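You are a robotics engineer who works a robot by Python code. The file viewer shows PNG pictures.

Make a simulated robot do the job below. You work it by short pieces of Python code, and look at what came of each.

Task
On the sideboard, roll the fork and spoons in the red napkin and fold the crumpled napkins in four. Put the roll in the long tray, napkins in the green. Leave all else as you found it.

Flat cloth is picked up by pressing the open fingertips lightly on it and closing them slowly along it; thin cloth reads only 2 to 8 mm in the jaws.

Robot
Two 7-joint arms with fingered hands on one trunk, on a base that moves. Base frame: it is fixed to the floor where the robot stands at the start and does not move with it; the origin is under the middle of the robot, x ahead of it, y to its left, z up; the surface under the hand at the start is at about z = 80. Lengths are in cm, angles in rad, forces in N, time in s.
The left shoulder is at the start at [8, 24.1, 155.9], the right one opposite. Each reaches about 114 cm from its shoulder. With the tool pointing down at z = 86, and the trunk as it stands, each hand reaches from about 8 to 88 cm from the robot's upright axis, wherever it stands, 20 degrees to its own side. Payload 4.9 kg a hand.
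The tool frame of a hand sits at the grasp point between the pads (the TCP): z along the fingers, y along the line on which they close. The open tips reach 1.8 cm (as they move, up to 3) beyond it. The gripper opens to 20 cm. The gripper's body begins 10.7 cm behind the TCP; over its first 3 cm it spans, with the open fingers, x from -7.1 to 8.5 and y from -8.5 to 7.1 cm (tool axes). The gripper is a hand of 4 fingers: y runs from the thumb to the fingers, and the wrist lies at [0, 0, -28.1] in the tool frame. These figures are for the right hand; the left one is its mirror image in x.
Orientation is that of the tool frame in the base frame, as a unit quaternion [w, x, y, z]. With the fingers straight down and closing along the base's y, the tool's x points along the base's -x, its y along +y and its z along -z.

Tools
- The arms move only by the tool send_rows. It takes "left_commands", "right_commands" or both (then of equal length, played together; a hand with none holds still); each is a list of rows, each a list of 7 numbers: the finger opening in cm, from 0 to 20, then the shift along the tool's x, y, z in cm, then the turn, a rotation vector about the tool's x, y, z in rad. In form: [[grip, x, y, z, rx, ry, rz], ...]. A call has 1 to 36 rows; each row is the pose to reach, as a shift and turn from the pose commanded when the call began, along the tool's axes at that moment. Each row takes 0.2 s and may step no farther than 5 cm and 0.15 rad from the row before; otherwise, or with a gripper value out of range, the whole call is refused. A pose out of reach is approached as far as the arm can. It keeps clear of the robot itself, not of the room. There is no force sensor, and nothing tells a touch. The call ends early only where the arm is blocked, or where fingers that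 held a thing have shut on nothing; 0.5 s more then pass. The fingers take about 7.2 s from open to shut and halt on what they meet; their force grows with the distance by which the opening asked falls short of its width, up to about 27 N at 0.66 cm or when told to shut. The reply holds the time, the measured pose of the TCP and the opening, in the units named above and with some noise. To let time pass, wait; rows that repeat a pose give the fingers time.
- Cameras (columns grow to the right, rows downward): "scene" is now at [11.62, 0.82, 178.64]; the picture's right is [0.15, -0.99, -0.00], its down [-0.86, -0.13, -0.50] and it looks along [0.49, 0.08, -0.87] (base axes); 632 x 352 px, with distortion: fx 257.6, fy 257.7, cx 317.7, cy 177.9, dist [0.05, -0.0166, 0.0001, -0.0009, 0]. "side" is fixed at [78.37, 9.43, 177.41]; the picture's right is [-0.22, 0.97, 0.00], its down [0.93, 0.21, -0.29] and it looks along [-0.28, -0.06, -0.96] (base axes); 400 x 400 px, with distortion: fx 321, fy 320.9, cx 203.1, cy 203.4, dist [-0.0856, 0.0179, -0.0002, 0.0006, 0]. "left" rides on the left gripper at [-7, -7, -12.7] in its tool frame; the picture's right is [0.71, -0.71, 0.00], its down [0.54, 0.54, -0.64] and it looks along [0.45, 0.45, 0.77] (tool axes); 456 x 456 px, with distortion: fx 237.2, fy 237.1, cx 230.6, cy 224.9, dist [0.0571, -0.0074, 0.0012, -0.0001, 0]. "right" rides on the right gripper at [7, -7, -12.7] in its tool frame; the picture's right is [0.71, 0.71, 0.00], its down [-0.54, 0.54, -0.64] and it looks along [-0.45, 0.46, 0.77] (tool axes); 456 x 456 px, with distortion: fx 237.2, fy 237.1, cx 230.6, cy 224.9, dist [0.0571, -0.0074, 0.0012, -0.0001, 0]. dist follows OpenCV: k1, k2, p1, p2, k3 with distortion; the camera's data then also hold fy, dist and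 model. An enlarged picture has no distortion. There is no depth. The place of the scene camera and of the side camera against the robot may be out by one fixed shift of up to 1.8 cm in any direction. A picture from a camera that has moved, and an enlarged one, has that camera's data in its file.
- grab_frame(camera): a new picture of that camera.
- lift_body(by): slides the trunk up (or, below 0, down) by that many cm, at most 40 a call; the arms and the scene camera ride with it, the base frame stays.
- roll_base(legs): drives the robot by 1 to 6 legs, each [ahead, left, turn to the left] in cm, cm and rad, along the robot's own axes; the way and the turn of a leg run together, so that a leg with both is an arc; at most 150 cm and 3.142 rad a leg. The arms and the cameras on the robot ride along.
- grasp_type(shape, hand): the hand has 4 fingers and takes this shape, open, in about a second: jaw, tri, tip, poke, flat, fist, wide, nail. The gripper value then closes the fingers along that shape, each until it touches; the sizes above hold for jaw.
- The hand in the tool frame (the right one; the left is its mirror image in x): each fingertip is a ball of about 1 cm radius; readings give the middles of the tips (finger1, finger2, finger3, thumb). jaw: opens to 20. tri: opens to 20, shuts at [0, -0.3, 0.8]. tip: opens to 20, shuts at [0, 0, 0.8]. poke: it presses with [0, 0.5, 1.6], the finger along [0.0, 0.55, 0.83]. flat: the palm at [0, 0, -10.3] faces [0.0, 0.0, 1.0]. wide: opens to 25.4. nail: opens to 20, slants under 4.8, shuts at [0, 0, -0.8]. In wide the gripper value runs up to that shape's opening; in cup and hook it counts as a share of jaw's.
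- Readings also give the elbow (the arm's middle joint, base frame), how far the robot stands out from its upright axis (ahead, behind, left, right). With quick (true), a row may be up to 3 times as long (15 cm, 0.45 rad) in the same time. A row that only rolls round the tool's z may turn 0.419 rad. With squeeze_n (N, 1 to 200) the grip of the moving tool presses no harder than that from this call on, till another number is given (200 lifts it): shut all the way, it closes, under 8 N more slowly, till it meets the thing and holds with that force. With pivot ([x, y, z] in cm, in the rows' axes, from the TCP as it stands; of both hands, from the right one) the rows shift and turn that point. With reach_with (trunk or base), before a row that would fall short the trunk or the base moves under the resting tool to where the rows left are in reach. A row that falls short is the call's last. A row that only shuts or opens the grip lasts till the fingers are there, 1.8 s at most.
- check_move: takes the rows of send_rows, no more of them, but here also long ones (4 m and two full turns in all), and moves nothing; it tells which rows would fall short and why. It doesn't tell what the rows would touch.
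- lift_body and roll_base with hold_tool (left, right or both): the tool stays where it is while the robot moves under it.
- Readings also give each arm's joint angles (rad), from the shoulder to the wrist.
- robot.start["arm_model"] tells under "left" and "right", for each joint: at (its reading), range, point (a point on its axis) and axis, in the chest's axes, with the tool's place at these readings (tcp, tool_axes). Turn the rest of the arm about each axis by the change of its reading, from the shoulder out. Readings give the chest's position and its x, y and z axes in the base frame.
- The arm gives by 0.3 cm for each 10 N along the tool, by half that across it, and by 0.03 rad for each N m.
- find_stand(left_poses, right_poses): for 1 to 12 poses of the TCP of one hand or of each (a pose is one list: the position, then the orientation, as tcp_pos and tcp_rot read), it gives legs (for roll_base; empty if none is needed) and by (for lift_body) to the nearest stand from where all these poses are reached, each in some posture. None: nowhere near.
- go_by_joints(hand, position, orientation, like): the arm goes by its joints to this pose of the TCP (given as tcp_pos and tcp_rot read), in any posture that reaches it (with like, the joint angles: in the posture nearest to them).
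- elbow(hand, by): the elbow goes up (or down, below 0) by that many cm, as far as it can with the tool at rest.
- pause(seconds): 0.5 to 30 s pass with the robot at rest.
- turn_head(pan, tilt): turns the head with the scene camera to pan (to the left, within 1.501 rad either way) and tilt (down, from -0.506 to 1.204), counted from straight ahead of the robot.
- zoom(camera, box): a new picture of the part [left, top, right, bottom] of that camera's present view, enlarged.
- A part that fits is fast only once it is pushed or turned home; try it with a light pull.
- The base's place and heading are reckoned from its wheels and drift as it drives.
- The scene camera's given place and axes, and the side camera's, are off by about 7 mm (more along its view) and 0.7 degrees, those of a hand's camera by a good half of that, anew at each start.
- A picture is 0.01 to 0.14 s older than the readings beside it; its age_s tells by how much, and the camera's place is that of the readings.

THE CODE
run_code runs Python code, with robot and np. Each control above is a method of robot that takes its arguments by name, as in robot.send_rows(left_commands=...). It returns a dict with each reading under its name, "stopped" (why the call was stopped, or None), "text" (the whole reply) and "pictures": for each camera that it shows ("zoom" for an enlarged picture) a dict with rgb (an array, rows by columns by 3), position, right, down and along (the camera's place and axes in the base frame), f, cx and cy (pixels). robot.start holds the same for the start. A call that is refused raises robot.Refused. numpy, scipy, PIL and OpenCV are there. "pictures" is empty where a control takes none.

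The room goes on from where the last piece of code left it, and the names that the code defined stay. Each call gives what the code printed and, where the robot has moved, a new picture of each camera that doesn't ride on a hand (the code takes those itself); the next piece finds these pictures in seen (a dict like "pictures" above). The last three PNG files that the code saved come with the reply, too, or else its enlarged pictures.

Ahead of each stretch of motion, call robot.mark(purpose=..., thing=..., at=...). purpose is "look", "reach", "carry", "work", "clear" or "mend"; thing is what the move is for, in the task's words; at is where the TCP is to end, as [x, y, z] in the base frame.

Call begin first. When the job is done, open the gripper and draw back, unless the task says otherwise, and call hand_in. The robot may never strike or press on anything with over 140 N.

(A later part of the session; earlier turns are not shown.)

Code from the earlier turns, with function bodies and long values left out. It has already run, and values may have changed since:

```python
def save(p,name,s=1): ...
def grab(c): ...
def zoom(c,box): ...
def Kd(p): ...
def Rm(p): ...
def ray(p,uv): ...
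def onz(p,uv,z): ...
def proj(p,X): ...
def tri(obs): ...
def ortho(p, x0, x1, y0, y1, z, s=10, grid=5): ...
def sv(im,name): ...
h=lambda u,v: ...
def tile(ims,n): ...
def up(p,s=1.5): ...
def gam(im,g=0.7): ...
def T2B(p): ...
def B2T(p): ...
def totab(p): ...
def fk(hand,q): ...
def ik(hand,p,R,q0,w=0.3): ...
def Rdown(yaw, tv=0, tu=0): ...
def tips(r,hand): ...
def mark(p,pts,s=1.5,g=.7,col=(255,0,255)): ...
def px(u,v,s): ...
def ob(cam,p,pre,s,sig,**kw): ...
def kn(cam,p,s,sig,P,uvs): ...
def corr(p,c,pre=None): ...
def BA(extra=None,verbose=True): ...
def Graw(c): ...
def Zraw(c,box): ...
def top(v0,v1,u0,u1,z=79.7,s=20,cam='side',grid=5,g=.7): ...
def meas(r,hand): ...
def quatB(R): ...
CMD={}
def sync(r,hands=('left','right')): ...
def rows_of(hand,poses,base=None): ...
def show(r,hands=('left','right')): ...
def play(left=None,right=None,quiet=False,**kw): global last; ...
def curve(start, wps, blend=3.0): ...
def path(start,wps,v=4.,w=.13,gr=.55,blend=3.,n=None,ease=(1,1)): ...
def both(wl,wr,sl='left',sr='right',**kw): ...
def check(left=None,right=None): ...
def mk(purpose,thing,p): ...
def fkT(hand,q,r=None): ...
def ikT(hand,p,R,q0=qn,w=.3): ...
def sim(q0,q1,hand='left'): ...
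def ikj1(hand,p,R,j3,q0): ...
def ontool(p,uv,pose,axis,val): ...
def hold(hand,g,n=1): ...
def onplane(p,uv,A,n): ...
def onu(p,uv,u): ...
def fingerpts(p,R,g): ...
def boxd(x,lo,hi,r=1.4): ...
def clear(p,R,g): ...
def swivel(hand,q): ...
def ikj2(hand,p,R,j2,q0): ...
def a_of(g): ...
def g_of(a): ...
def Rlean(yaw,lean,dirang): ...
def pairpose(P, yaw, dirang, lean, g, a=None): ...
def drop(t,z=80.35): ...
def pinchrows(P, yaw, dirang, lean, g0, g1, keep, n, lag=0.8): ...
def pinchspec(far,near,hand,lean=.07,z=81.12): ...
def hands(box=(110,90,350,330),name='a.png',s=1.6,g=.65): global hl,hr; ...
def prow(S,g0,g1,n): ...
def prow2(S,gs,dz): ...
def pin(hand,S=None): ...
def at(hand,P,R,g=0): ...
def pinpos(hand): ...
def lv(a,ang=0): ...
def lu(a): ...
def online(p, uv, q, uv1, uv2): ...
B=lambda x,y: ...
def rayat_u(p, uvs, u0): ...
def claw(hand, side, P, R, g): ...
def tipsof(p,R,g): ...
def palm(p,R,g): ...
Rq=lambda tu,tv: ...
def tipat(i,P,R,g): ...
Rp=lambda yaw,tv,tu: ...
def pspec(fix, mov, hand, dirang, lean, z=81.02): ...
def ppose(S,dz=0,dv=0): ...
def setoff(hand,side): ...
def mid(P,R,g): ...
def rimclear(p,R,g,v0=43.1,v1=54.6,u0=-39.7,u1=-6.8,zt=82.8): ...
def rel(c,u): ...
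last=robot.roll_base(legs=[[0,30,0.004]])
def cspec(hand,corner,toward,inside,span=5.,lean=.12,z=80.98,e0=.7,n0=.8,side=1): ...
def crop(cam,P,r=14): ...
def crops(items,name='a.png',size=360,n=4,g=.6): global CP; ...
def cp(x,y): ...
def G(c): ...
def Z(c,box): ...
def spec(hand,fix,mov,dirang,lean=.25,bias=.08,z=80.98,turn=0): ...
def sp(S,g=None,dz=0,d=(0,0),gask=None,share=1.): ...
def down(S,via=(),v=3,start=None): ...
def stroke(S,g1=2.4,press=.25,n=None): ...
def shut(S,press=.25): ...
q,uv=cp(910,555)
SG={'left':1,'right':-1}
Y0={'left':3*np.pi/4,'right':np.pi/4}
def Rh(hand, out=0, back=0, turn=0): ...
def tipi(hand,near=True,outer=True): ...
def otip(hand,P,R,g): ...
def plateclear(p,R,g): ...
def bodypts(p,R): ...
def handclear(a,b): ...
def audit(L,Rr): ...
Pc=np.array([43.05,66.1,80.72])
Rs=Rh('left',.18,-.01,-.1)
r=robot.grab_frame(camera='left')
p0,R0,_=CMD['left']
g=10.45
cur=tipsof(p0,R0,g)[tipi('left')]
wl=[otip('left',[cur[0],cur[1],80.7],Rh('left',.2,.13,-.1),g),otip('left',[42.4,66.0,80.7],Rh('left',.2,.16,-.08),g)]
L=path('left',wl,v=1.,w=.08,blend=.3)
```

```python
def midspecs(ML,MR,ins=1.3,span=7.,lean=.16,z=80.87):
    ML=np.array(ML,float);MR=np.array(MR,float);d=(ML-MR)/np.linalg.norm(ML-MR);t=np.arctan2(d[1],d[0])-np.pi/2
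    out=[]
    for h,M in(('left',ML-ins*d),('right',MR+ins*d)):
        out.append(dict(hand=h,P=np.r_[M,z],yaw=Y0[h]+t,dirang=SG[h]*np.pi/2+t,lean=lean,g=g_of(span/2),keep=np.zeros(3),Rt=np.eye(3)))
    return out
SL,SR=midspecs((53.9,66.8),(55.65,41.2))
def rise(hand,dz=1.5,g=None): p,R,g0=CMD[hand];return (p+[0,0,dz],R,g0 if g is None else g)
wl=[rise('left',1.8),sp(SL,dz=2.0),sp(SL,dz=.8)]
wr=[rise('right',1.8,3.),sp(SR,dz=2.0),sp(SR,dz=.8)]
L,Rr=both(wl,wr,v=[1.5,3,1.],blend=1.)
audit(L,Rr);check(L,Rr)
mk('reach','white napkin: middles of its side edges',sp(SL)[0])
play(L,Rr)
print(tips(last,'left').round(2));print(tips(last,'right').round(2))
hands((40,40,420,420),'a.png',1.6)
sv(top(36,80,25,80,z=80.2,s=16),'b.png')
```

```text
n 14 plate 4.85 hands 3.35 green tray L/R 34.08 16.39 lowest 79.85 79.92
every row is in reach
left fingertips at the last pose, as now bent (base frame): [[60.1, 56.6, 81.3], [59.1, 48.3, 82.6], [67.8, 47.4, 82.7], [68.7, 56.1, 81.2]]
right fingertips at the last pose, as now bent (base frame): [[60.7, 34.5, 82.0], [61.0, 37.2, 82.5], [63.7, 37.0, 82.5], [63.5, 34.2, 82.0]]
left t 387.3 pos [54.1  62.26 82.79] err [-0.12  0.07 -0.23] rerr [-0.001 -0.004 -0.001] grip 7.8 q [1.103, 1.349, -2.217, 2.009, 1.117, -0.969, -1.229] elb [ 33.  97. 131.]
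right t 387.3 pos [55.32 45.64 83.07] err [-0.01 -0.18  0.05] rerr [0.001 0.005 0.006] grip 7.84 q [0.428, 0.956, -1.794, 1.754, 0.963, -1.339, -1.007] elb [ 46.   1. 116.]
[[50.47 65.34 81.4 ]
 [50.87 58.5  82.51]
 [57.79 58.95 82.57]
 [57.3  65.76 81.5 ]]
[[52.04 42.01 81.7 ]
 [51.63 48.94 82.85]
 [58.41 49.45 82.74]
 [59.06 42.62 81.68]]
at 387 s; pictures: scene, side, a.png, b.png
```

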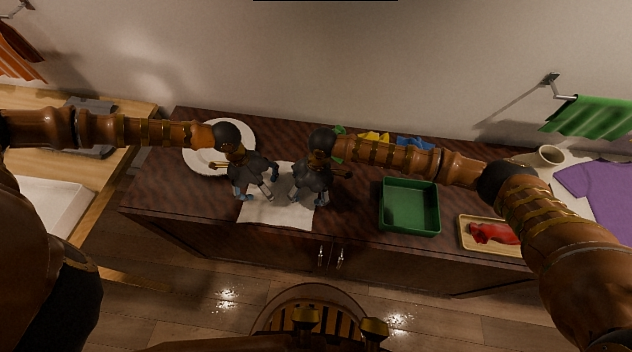

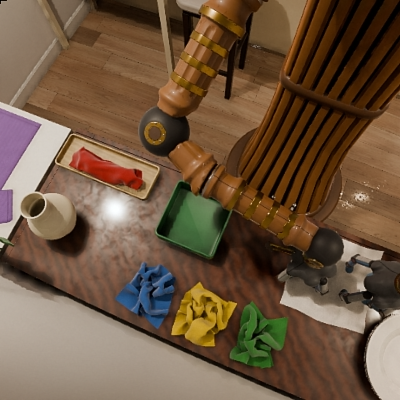

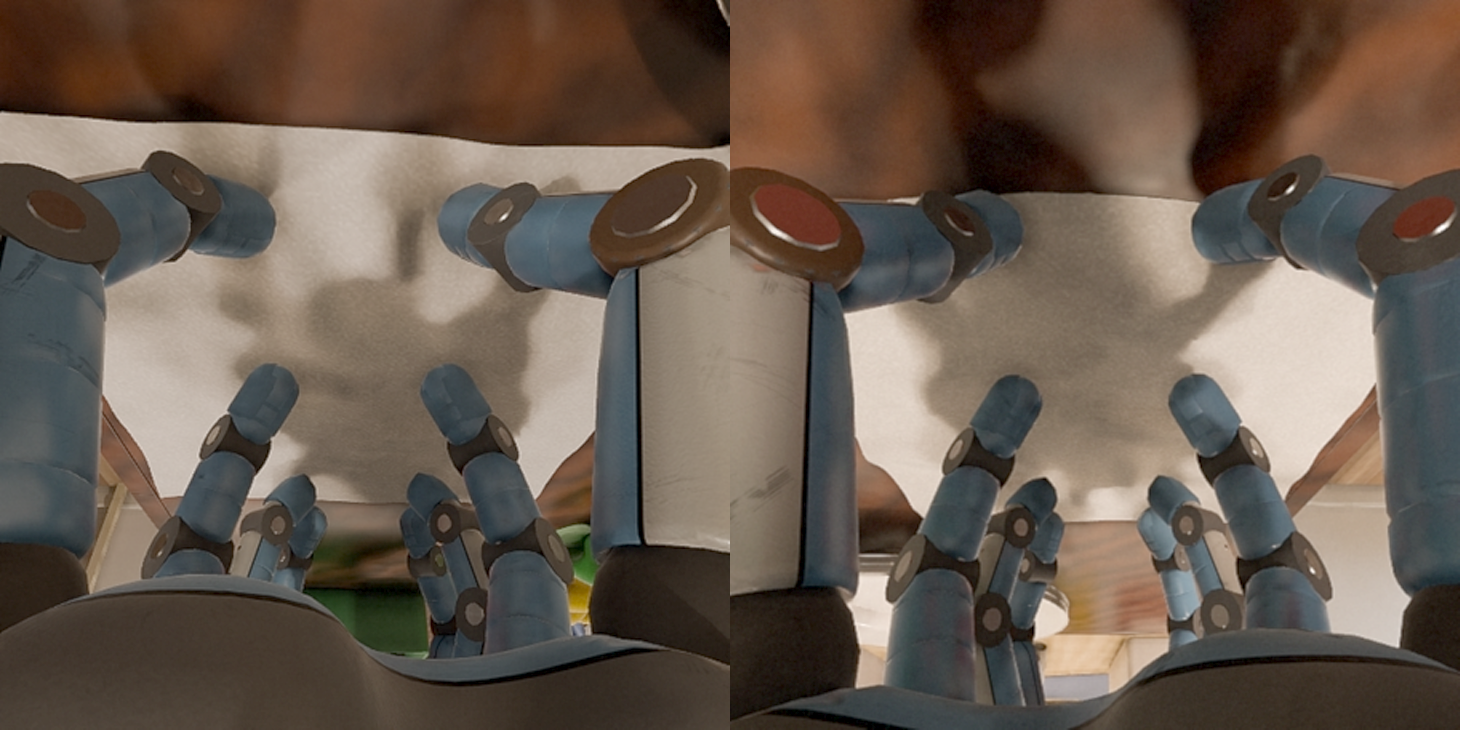

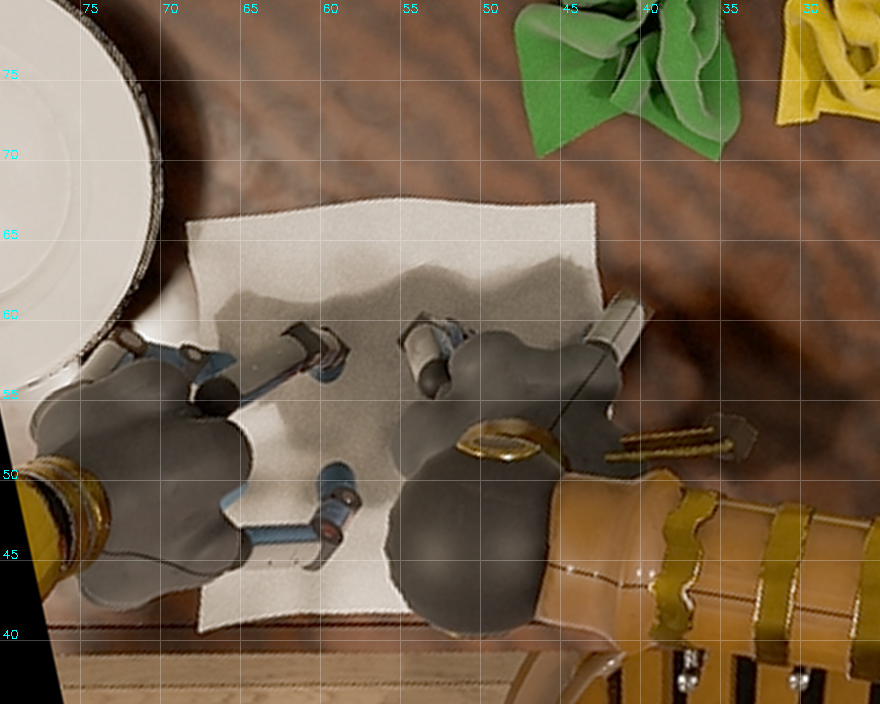

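```python
a=top(36,72,35,75,z=80.15,s=18,cam='scene');b=top(36,72,35,75,z=80.15,s=18)
sv(np.hstack([a,b]),'a.png')
a=top(44,66,36,52,z=80.15,s=30,cam='right',grid=2);b=top(44,66,58,74,z=80.15,s=30,cam='left',grid=2)
sv(np.hstack([b,a]),'b.png')
```

```text
at 387 s; pictures: a.png, b.png
```

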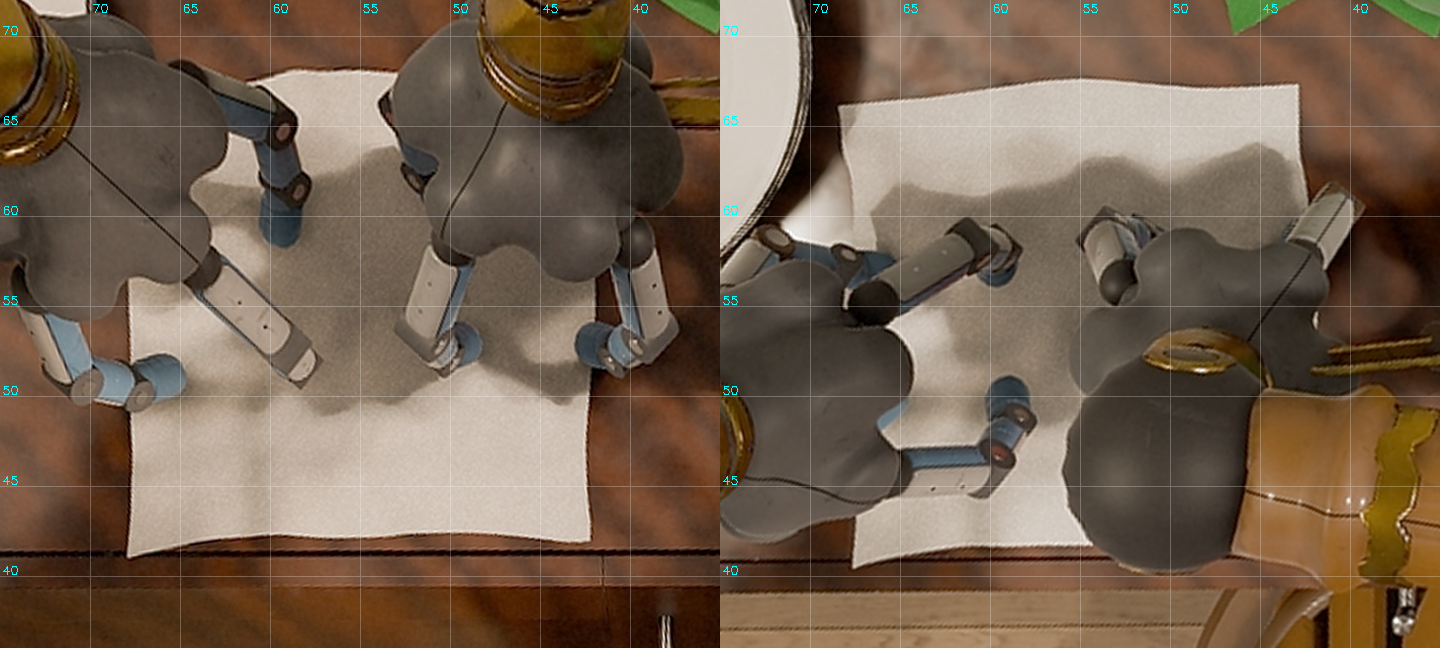

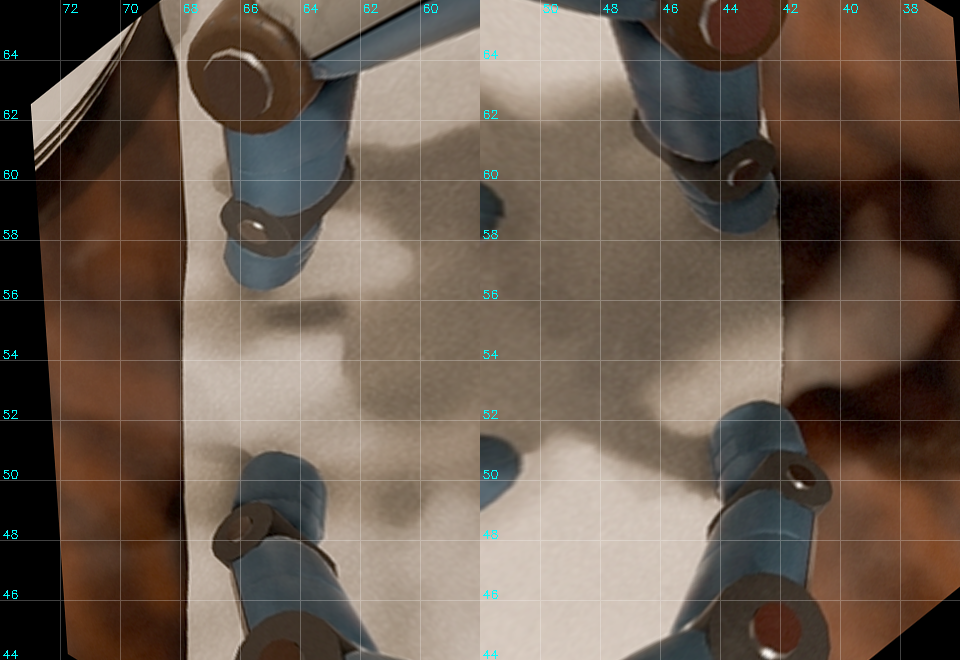

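```python
CMD['left'][0]=CMD['left'][0]+[-.1,.05,-.23]
SL,SR=midspecs((53.7,67.85),(54.75,41.9))
L,Rr=both([sp(SL,dz=.5),sp(SL)],[sp(SR,dz=.5),sp(SR)],v=[.8,.3],blend=.3)
mk('reach','white napkin: pinch the fold line',sp(SL)[0])
play(L,Rr)
print(tips(last,'left').round(2));print(tips(last,'right').round(2))
def strk(S,g1,press0=0,press1=.1,step=.45):
    g0=CMD[S['hand']][2] if S.get('cont') else S['g'];n=int(np.ceil((g0-g1)/step))
    return [sp(S,g,-dz) for g,dz in zip(np.linspace(g0,g1,n+1)[1:],np.linspace(press0,press1,n+1)[1:])]
play(strk(SL,4.2),strk(SR,4.2))
print(tips(last,'left').round(2));print(tips(last,'right').round(2));print(last['left_fingertips'],last['right_fingertips'])
hands((40,40,420,420),'a.png',1.6)
```

```text
left t 388.8 pos [53.92 63.3  82.45] err [0.03 0.08 0.23] rerr [-0.    -0.004  0.002] grip 7.96 q [1.114, 1.356, -2.227, 1.997, 1.129, -0.955, -1.278] elb [ 33.  97. 131.]
right t 388.8 pos [54.6  46.3  82.51] err [ 0.04 -0.22  0.29] rerr [-0.005  0.002  0.007] grip 7.88 q [0.41, 0.941, -1.794, 1.751, 0.937, -1.346, -0.962] elb [ 46.   2. 116.]
[[50.38 66.29 81.15]
 [50.6  59.62 82.16]
 [57.53 59.91 82.23]
 [57.26 66.67 81.17]]
[[51.36 42.83 81.23]
 [51.   49.7  82.25]
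 [57.79 50.03 82.17]
 [58.15 43.18 81.14]]
left t 391.1 pos [53.86 64.61 81.82] err [ 0.03  0.09 -0.09] rerr [-0.004 -0.005  0.004] grip 4.13 q [1.134, 1.358, -2.241, 1.984, 1.138, -0.934, -1.311] elb [ 32.  98. 131.]
right t 391.1 pos [54.61 45.06 81.89] err [-0.01 -0.18 -0.02] rerr [0.001 0.007 0.008] grip 4.25 q [0.447, 0.937, -1.815, 1.759, 0.935, -1.333, -0.979] elb [ 46.   0. 116.]
[[52.57 65.7  81.56]
 [52.65 63.29 81.8 ]
 [55.15 63.42 81.79]
 [55.46 66.19 81.15]]
[[53.22 43.68 81.51]
 [53.26 46.23 81.9 ]
 [55.77 46.45 81.94]
 [56.33 43.55 81.18]]
[[-1.71, 0.05, 0.06], [-0.02, 1.78, 0.22], [1.74, -0.01, 0.24], [0.05, -2.31, 0.42]] [[1.98, 0.07, 0.18], [0.05, 1.77, 0.2], [-1.8, 0.07, 0.16], [0.02, -2.36, 0.43]]
at 392 s; pictures: scene, side, a.png
```

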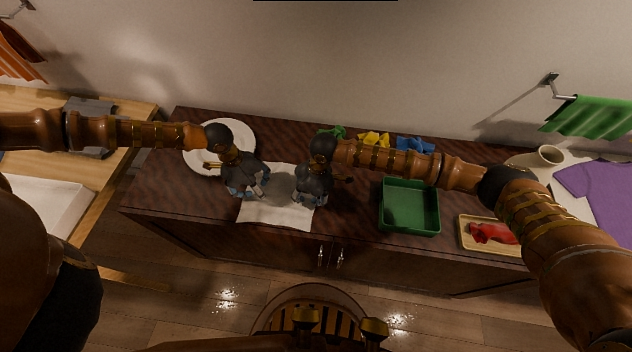

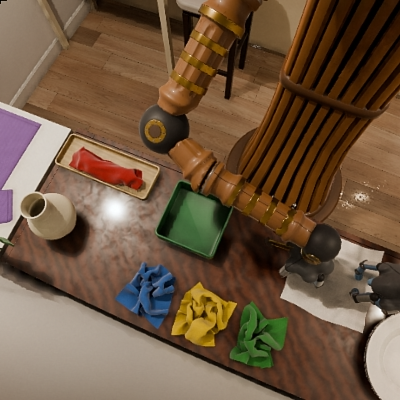

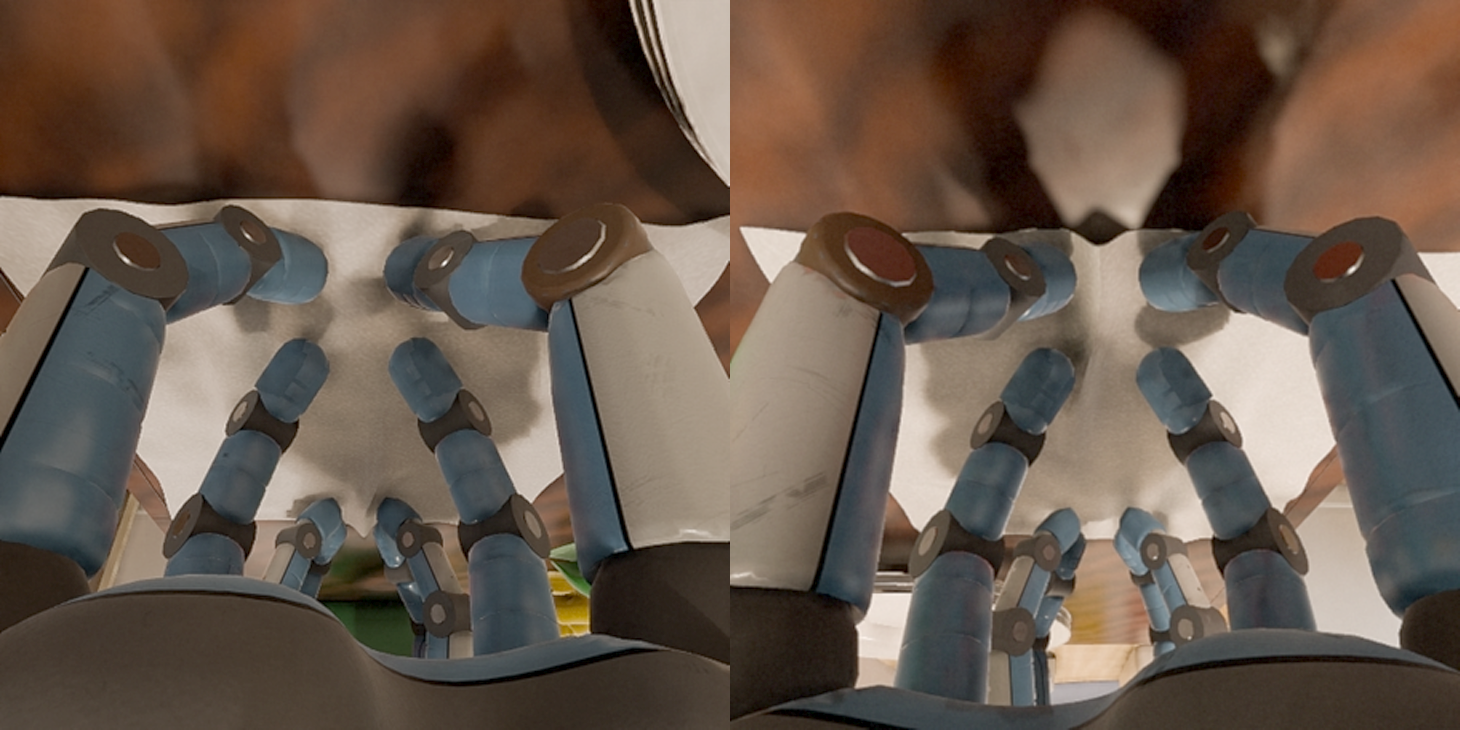

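```python
play(hold('left',4.2,1),hold('right',4.2,1),squeeze_n=4)
print(tips(last,'left').round(2));print(tips(last,'right').round(2));print(last['left_fingertips'],last['right_fingertips'])
```

```text
left t 392.4 pos [53.79 64.43 82.24] err [-0.04 -0.09  0.33] rerr [-0.    -0.004  0.002] grip 4.25 q [1.131, 1.361, -2.236, 1.99, 1.138, -0.939, -1.306] elb [ 32.  98. 131.]
right t 392.4 pos [54.51 45.14 82.29] err [-0.1  -0.09  0.38] rerr [-0.002  0.004  0.005] grip 4.1 q [0.443, 0.939, -1.81, 1.763, 0.935, -1.339, -0.974] elb [ 46.   0. 116.]
[[51.54 66.35 81.05]
 [51.71 62.05 81.84]
 [56.   62.35 81.84]
 [55.83 66.55 81.24]]
[[52.38 43.   81.16]
 [52.42 47.26 81.82]
 [56.57 47.49 81.8 ]
 [56.68 43.3  81.18]]
[[-3.08, -0.01, 0.84], [0.01, 3.09, 0.75], [2.97, -0.03, 0.75], [-0.03, -3.04, 0.67]] [[3.13, 0.02, 0.8], [-0.08, 2.9, 0.82], [-3.05, -0.01, 0.83], [0.01, -2.95, 0.78]]
at 393 s; pictures: scene, side
```

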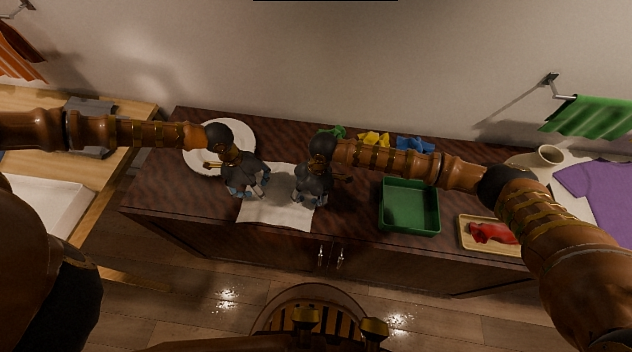

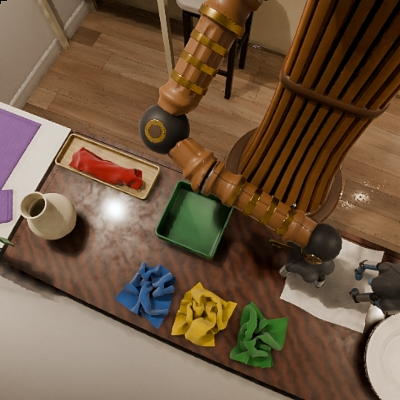

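```python
wl=[sp(SL,4.2,dz=.7),sp(SL,dz=.7)];wr=[sp(SR,4.2,dz=.7),sp(SR,dz=.7)]
L,Rr=both(wl,wr,v=[.6,1],blend=.1,ease=(.5,.5))
mk('mend','white napkin: open again over the fold line',sp(SL)[0])
play(L,Rr)
print(tips(last,'left').round(2));print(tips(last,'right').round(2))
a=top(36,72,35,75,z=80.15,s=18,cam='scene');b=top(36,72,35,75,z=80.15,s=18)
sv(np.hstack([a,b]),'a.png')
a=top(44,66,36,52,z=80.15,s=30,cam='right',grid=2);b=top(44,66,58,74,z=80.15,s=30,cam='left',grid=2)
sv(np.hstack([b,a]),'b.png')
```

```text
left t 395.0 pos [53.93 63.32 82.85] err [ 0.04  0.1  -0.07] rerr [-0.004 -0.005  0.004] grip 7.92 q [1.119, 1.361, -2.224, 2.005, 1.134, -0.956, -1.279] elb [ 33.  98. 131.]
right t 395.0 pos [54.54 46.32 82.92] err [-0.03 -0.2   0.  ] rerr [0.001 0.007 0.008] grip 7.84 q [0.415, 0.941, -1.789, 1.761, 0.942, -1.351, -0.963] elb [ 46.   1. 116.]
[[50.3  66.5  81.47]
 [50.59 59.59 82.64]
 [57.53 59.95 82.66]
 [57.28 66.77 81.5 ]]
[[51.27 42.91 81.59]
 [50.91 49.72 82.75]
 [57.85 50.07 82.66]
 [58.08 43.22 81.59]]
at 395 s; pictures: scene, side, a.png, b.png
```

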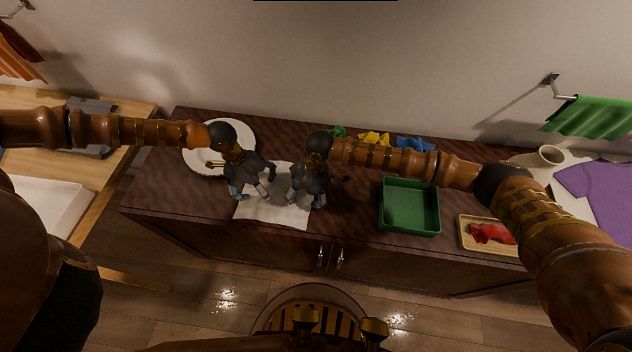

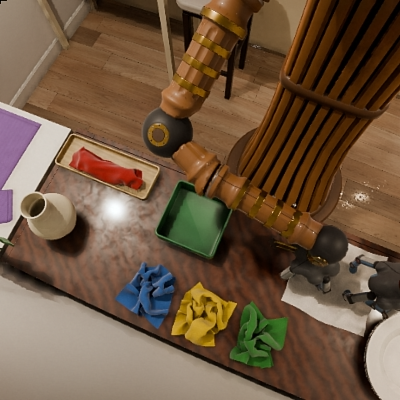

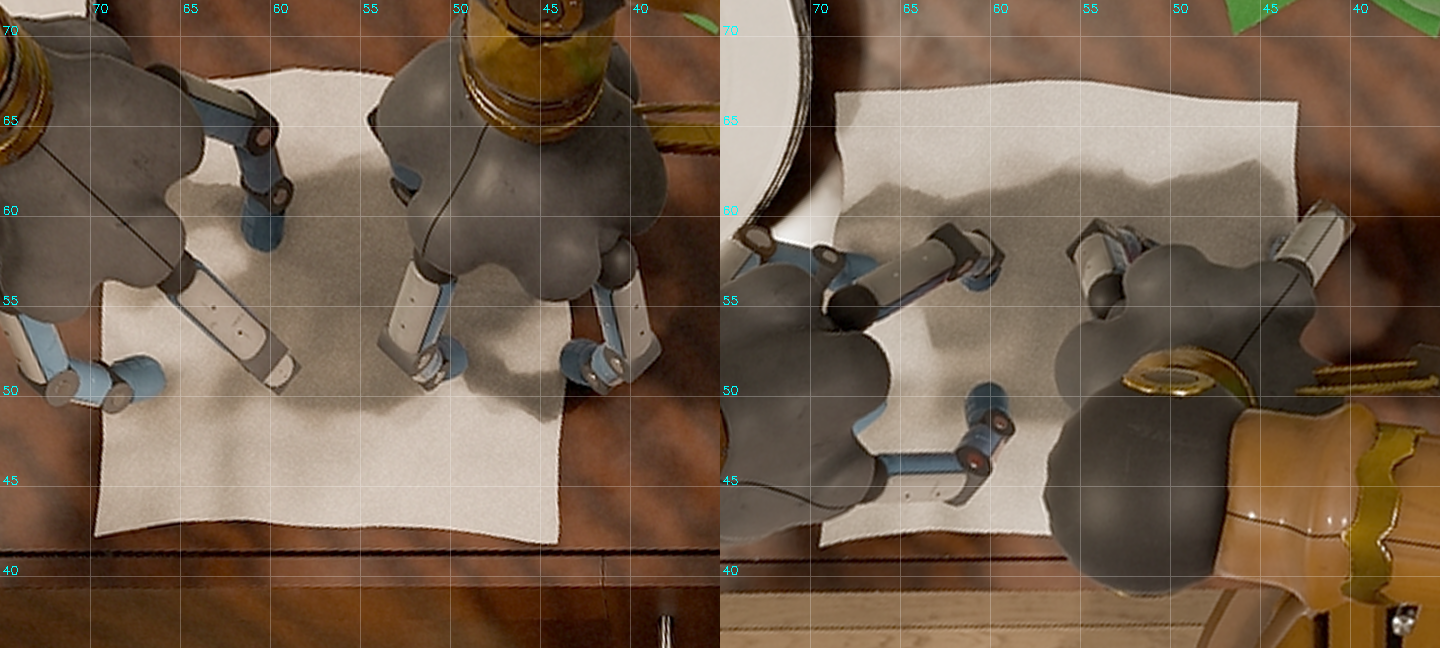

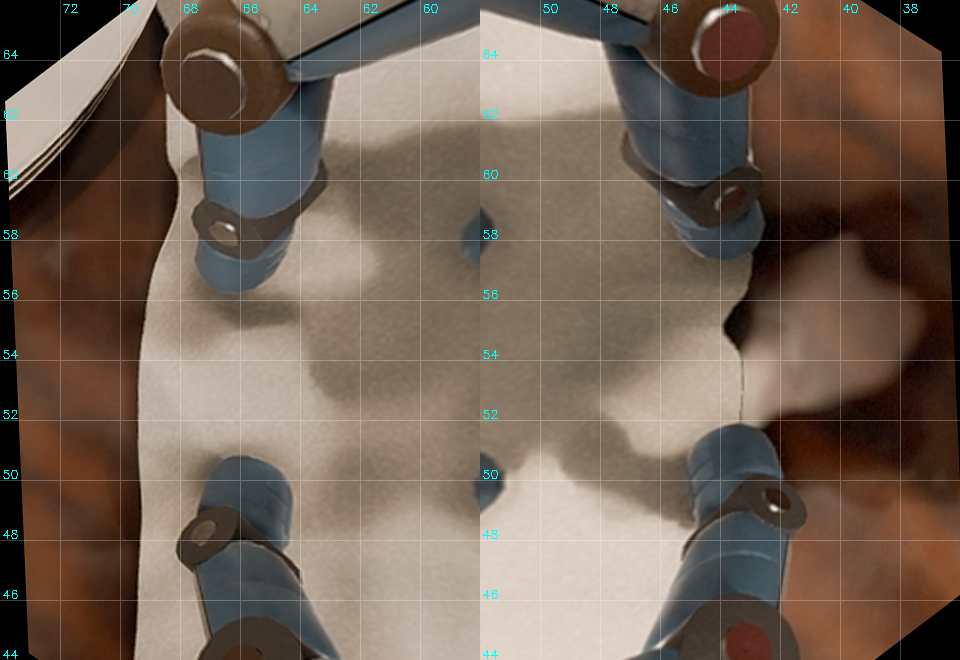

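```python
SL,SR=midspecs((54.5,69.2),(54.2,43.3),ins=1.5,z=80.87)
L,Rr=both([sp(SL,dz=.55),sp(SL)],[sp(SR,dz=.55),sp(SR)],v=[1.,.3],blend=.2)
audit(L,Rr)
mk('reach','white napkin: pinch the fold line',sp(SL)[0])
play(L,Rr,quiet=True)
def strk(S,g0,g1,p0,p1,step=.36,lag=.35):
    n=int(np.ceil((g0-g1)/step));gs=np.linspace(g0,g1,n+1)[1:]
    return [sp(S,g,-dz) for g,dz in zip(gs,np.interp(range(n),[0,2,max(3,n-1)],[p0,p1,p1]))]
play(strk(SL,SL['g'],6.0,.08,.22),strk(SR,SR['g'],6.0,.08,.22),squeeze_n=4)
print(tips(last,'left').round(2));print(tips(last,'right').round(2));print(last['left_fingertips'],last['right_fingertips'])
hands((40,40,420,420),'a.png',1.6)
```

```text
n 6 plate 2.85 hands 3.19 green tray L/R 36.73 18.54 lowest 79.87 79.87
left t 398.3 pos [54.68 65.11 82.17] err [0.23 0.08 0.28] rerr [ 0.006 -0.01   0.003] grip 6.55 q [1.121, 1.374, -2.234, 1.967, 1.161, -0.932, -1.377] elb [ 33.  98. 132.]
right t 398.3 pos [54.44 47.26 82.26] err [ 0.19 -0.21  0.37] rerr [-0.009 -0.005  0.008] grip 6.59 q [0.386, 0.93, -1.787, 1.742, 0.911, -1.351, -0.895] elb [ 46.   2. 116.]
[[52.05 67.65 81.09]
 [51.99 62.44 81.95]
 [57.31 62.43 82.02]
 [57.4  67.61 81.18]]
[[51.79 44.73 81.27]
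 [51.77 50.04 82.07]
 [57.23 50.04 82.09]
 [57.25 44.53 81.17]]
[[-3.75, 0.01, 0.65], [-0.02, 3.75, 0.6], [3.72, -0.04, 0.58], [0.03, -3.78, 0.62]] [[3.75, -0.01, 0.58], [-0.03, 3.81, 0.59], [-3.9, -0.04, 0.6], [0.03, -4.01, 0.68]]
at 398 s; pictures: scene, side, a.png
```

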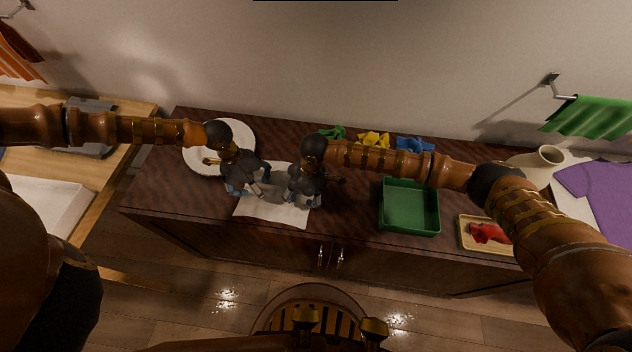

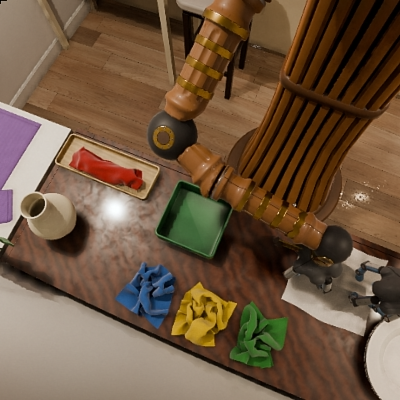

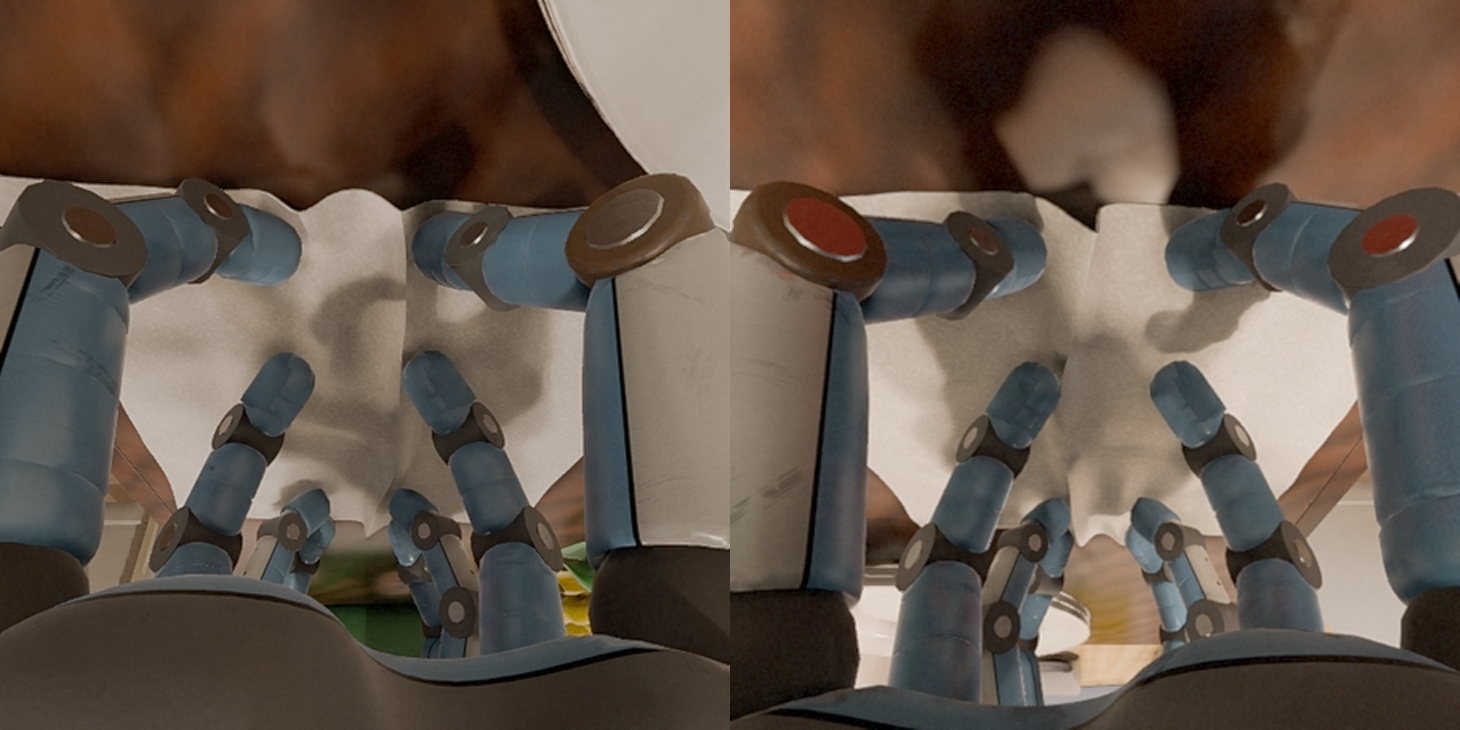

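```python
play(strk(SL,6.0,3.6,.22,.22,step=.33),strk(SR,6.0,3.6,.22,.22,step=.33))
print(tips(last,'left').round(2));print(tips(last,'right').round(2));print(last['left_fingertips'],last['right_fingertips'])
hands((80,60,380,360),'a.png',1.6)
```

```text
left t 400.5 pos [54.59 65.93 82.  ] err [0.13 0.06 0.24] rerr [ 0.002 -0.009  0.003] grip 5.3 q [1.133, 1.377, -2.239, 1.96, 1.175, -0.923, -1.401] elb [ 32.  98. 132.]
right t 400.5 pos [54.33 46.48 82.07] err [ 0.09 -0.15  0.31] rerr [-0.004 -0.     0.006] grip 5.11 q [0.412, 0.929, -1.799, 1.754, 0.911, -1.346, -0.902] elb [ 46.   2. 115.]
[[52.54 67.95 81.14]
 [52.31 63.59 81.79]
 [56.75 63.61 81.82]
 [56.76 67.9  81.17]]
[[52.25 44.54 81.25]
 [52.2  48.67 81.8 ]
 [56.44 48.58 81.74]
 [56.44 44.45 81.15]]
[[-2.96, -0.02, 0.52], [0.03, 3.22, 0.56], [3.13, 0.04, 0.56], [0.03, -3.0, 0.53]] [[2.91, 0.01, 0.51], [0.02, 3.01, 0.6], [-2.93, -0.05, 0.65], [0.01, -3.02, 0.6]]
at 401 s; pictures: scene, side, a.png
```

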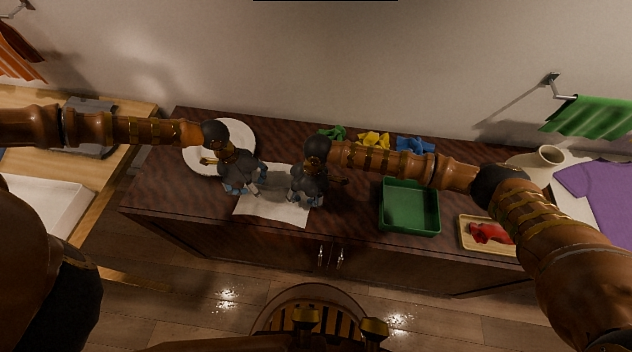

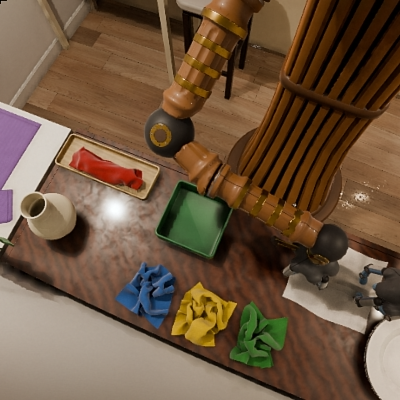

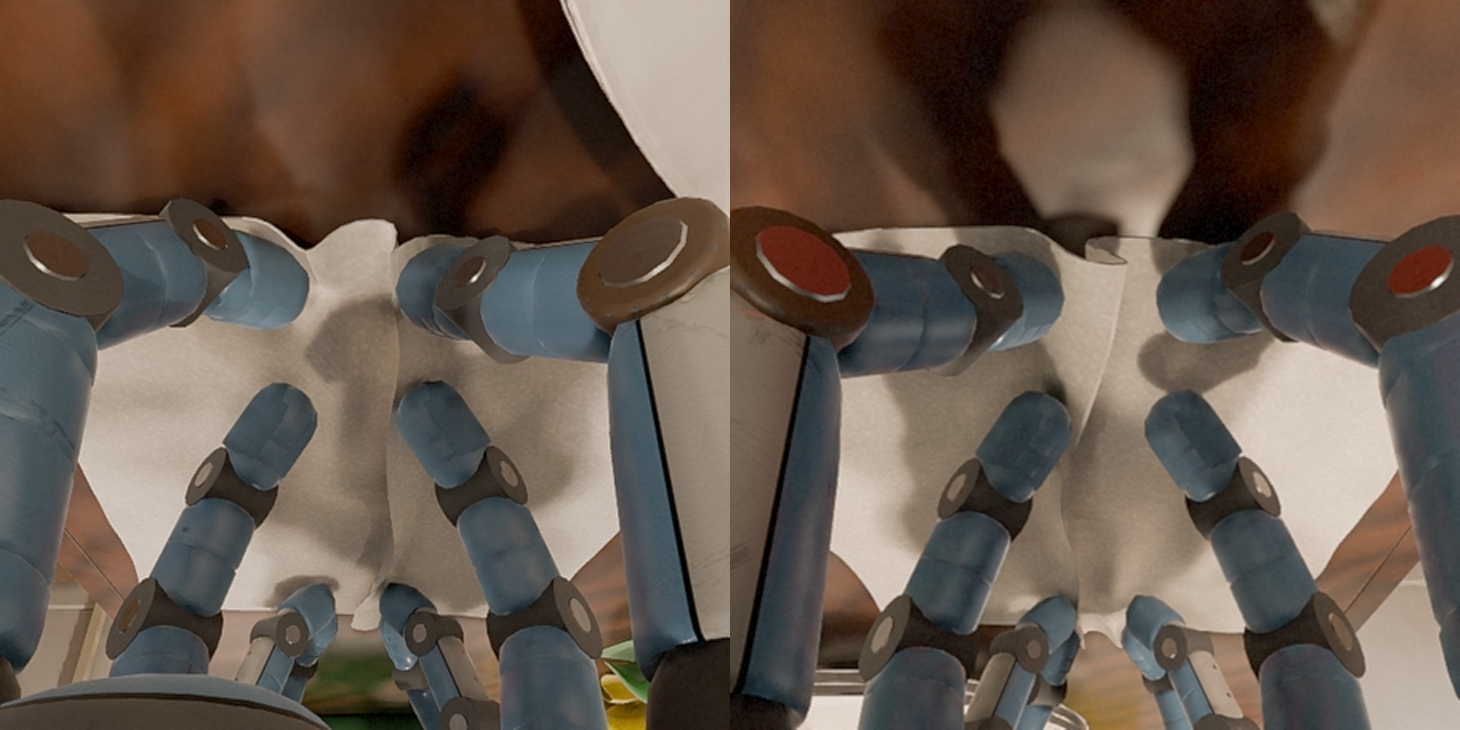

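```python
def fin(S,geq,dzs): return [sp(S,g,-dz,gask=0) for g,dz in zip(geq,dzs)]
geq=[3.0,2.3,1.7,1.2,.9,.8,.8,.8];dzs=[.33,.42,.45,.45,.45,.45,.45,.45]
play(fin(SL,geq,dzs),fin(SR,geq,dzs),squeeze_n=8)
print(tips(last,'left').round(2));print(tips(last,'right').round(2));print(last['left_fingertips'],last['right_fingertips'])
hands((110,90,350,330),'a.png',1.6)
sv(top(36,80,25,80,z=80.2,s=16),'b.png')
```

```text
left t 402.9 pos [54.64 66.98 81.64] err [0.17 0.12 0.27] rerr [ 0.002 -0.007  0.003] grip 3.43 q [1.145, 1.379, -2.244, 1.946, 1.185, -0.913, -1.429] elb [ 32.  98. 132.]
right t 402.9 pos [54.35 45.42 81.66] err [ 0.12 -0.23  0.29] rerr [-0.004 -0.     0.006] grip 3.28 q [0.44, 0.927, -1.815, 1.763, 0.908, -1.339, -0.915] elb [ 45.   1. 115.]
[[53.41 68.19 81.12]
 [53.29 65.68 81.53]
 [55.9  65.74 81.55]
 [55.79 68.08 81.13]]
[[53.19 44.35 81.16]
 [53.22 46.52 81.53]
 [55.52 46.54 81.47]
 [55.51 44.25 81.21]]
[[-1.78, -0.02, 0.32], [-0.05, 1.85, 0.3], [1.74, -0.05, 0.29], [-0.03, -1.64, 0.34]] [[1.62, 0.01, 0.33], [0.05, 1.55, 0.3], [-1.6, -0.06, 0.36], [0.03, -1.69, 0.26]]
at 403 s; pictures: scene, side, a.png, b.png
```

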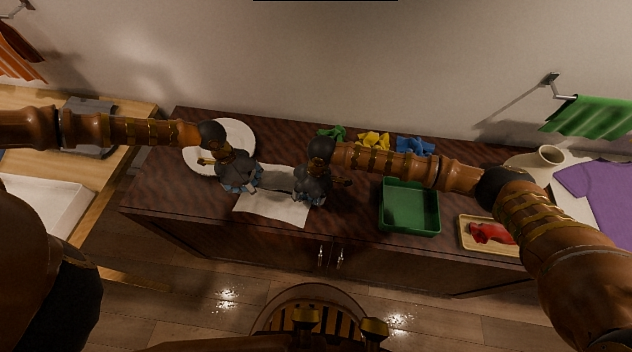

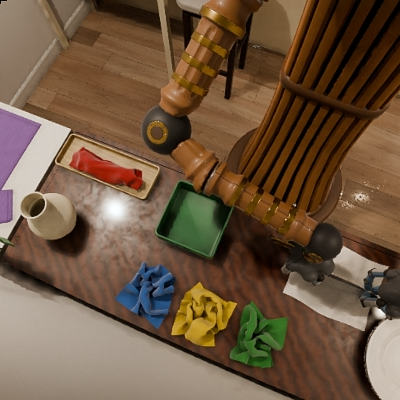

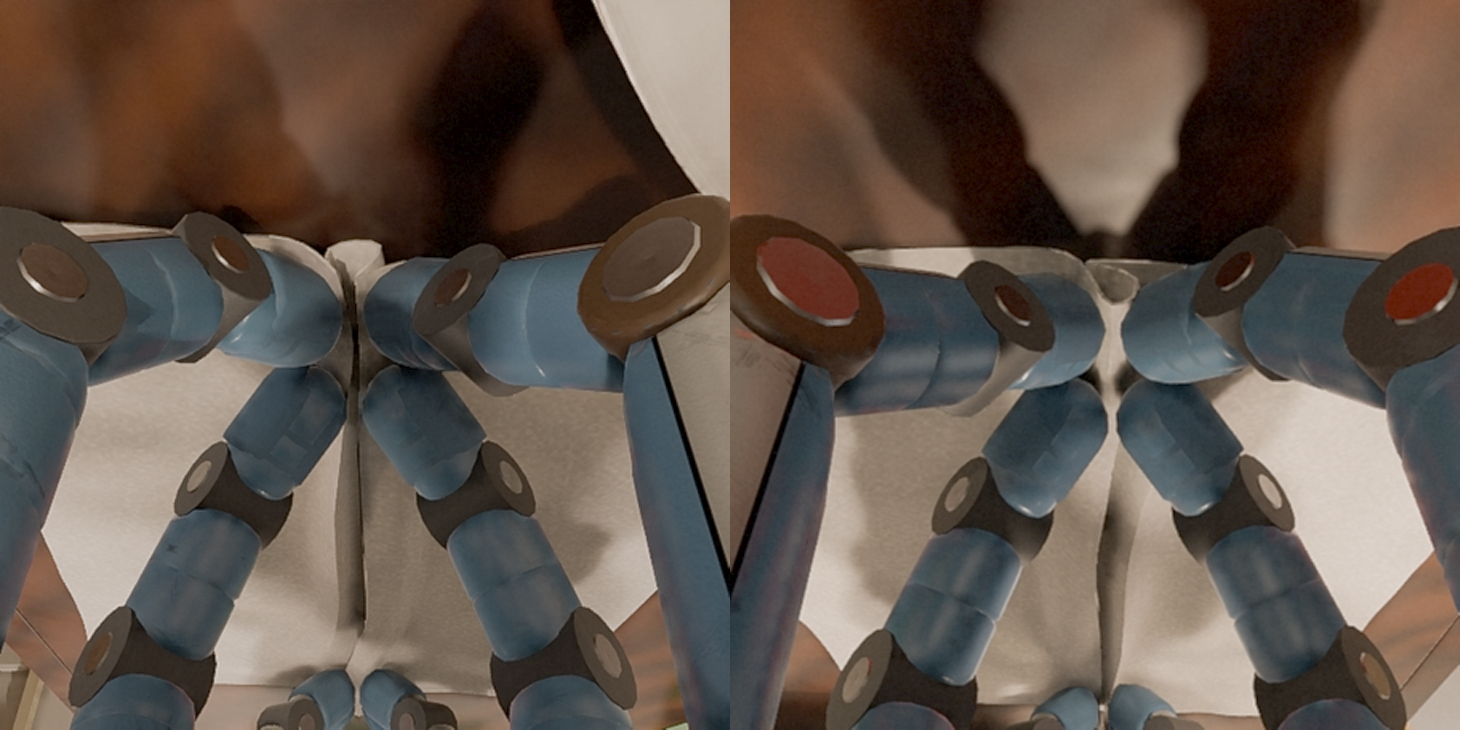

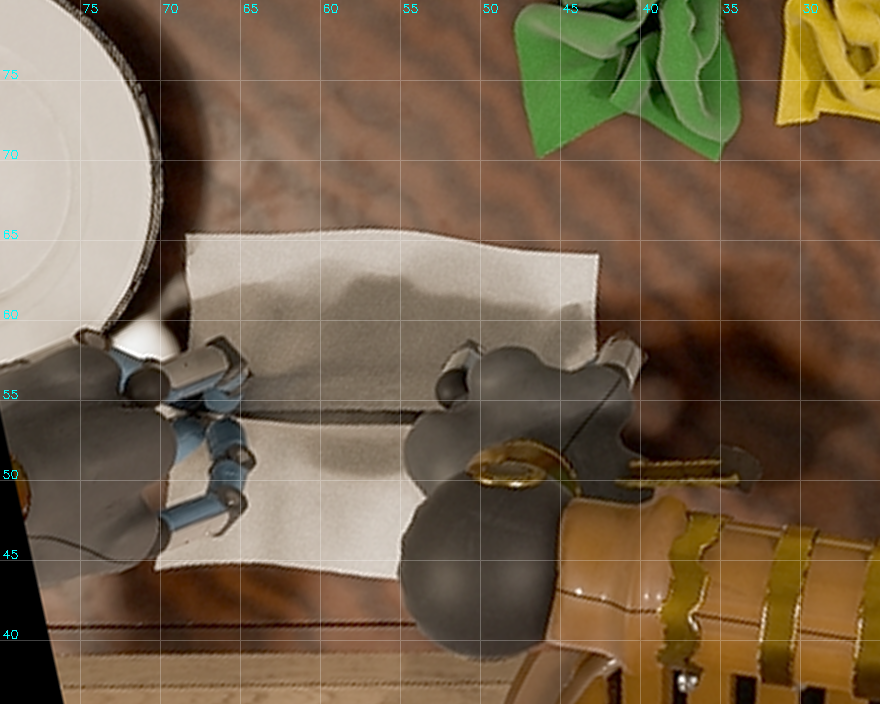

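```python
geq=[.7,.6,.5,.4,.4,.4];dzs=[.46,.47,.48,.49,.5,.5]
play(fin(SL,geq,dzs),fin(SR,geq,dzs),squeeze_n=10)
print(last['left_fingertips'],last['right_fingertips'])
print(setoff('left',(0,1,0)).round(2),setoff('right',(0,-1,0)).round(2))
wl=[rise('left',4.5)];wr=[rise('right',4.5)]
L,Rr=both(wl,wr,v=1.,ease=(1.5,.5))
mk('work','white napkin: lift the fold line',wl[-1][0])
play(L,Rr)
print(last['left_fingertips'],last['right_fingertips'])
hands((110,90,350,330),'a.png',1.6)
q=Z('scene',[200,120,380,250]);sv(gam(up(q,1.5),.7),'b.png')
```

```text
left t 404.8 pos [54.66 67.15 81.63] err [0.19 0.16 0.34] rerr [ 0.002 -0.007  0.003] grip 2.38 q [1.148, 1.379, -2.244, 1.943, 1.187, -0.911, -1.433] elb [ 32.  98. 132.]
right t 404.8 pos [54.38 45.32 81.68] err [ 0.16 -0.19  0.39] rerr [-0.002  0.001  0.006] grip 2.26 q [0.442, 0.927, -1.815, 1.763, 0.909, -1.339, -0.916] elb [ 45.   1. 115.]
[[-1.36, 0.21, 0.36], [-0.02, 1.2, 0.33], [1.06, -0.1, 0.39], [0.0, -1.33, 0.24]] [[1.25, 0.19, 0.42], [-0.08, 1.11, 0.44], [-1.07, -0.07, 0.27], [-0.06, -1.28, 0.43]]
[54.59 67.97 81.2 ] [54.34 44.59 81.13]
left t 407.3 pos [54.45 67.14 85.77] err [-0.02  0.15 -0.02] rerr [-0.002 -0.001  0.005] grip 1.76 q [1.169, 1.438, -2.199, 2.018, 1.237, -0.948, -1.422] elb [ 31.  99. 135.]
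right t 407.3 pos [54.24 45.3  85.86] err [ 0.02 -0.21  0.07] rerr [-0.002  0.005  0.007] grip 0.23 q [0.449, 0.96, -1.773, 1.838, 0.949, -1.403, -0.888] elb [ 46.   0. 117.]
STOPPED stopped in row 7 (right hand): the held thing left the tool; the commanded pose is now the measured one
time_s: 407.3
left_tcp_pos: [64.97, 57.02, 85.77]
left_tcp_rot: [0.077, 0.884, -0.461, 0.025]
left_grip_width: 1.76
left_shape: jaw
left_fingertips: [[-1.28, 0.1, 0.51], [0.0, 1.34, 0.5], [1.34, 0.01, 0.49], [0.0, -1.41, 0.65]]
left_joint angles: [1.169, 1.438, -2.199, 2.018, 1.237, -0.948, -1.422]
left_elbow: [47.6, 92.6, 134.6]
right_tcp_pos: [61.09, 35.53, 85.86]
right_tcp_rot: [0.034, -0.3, 0.951, 0.071]
right_grip_width: 0.23
right_shape: jaw
right_fingertips: [[1.31, -0.05, 0.95], [0.0, 1.18, 0.88], [-1.29, 0.04, 0.85], [-0.04, -1.18, 0.86]]
right_joint angles: [0.449, 0.96, -1.773, 1.838, 0.949, -1.403, -0.888]
right_elbow: [45.6, -7.7, 116.6]
left joints allow a turn about the tool's z of: [1.745, -5.236]
right joints allow a turn about the tool's z of: [4.538, -2.618]
trunk travel left (down, up): [-44.8, 39.2]
robot x, y, heading: [9.4, 34.47, -0.154]
stands out: [58.0, 30.0, 72.0, 42.0]
chest position: [10.17, 34.82, 142.96]
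chest axes: [[0.9871, -0.1599, -0.004], [0.1599, 0.9871, -0.0016], [0.0042, 0.001, 1.0]]
head pan, tilt: [0.148, 1.045]
stopped in row 7 (right hand): the held thing left the tool; the commanded pose is now the measured one
Traceback (most recent call last):
  File "code165", line 8, in <module>
    play(L,Rr)
    ~~~~^^^^^^
  File "code13", line 31, in play
    show(r,seq.keys());print(r['text']);sync(r,seq.keys());raise RuntimeError('stopped: %s'%r['stopped'])
                                                           ^^^^^^^^^^^^^^^^^^^^^^^^^^^^^^^^^^^^^^^^^^^^^^
RuntimeError: stopped: stopped in row 7 (right hand): the held thing left the tool; the commanded pose is now the measured one
at 407 s; pictures: scene, side
```

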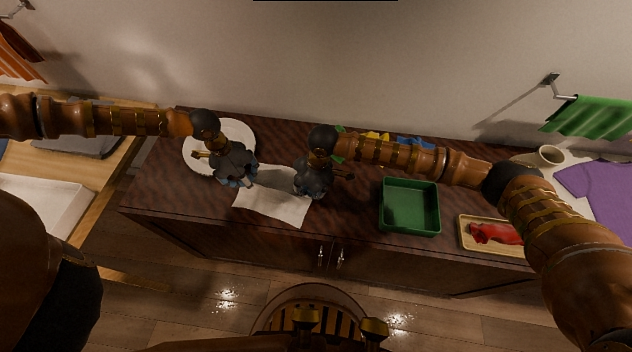

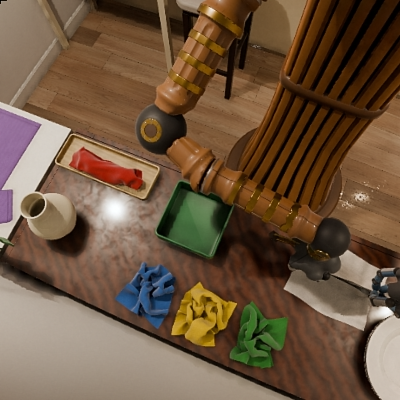

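```python
hands((110,90,350,330),'a.png',1.6)
q=Z('scene',[200,120,380,250]);sv(gam(up(q,1.5),.7),'b.png')
sv(top(36,80,25,80,z=80.2,s=16),'c.png')
```

```text
at 407 s; pictures: a.png, b.png, c.png
```

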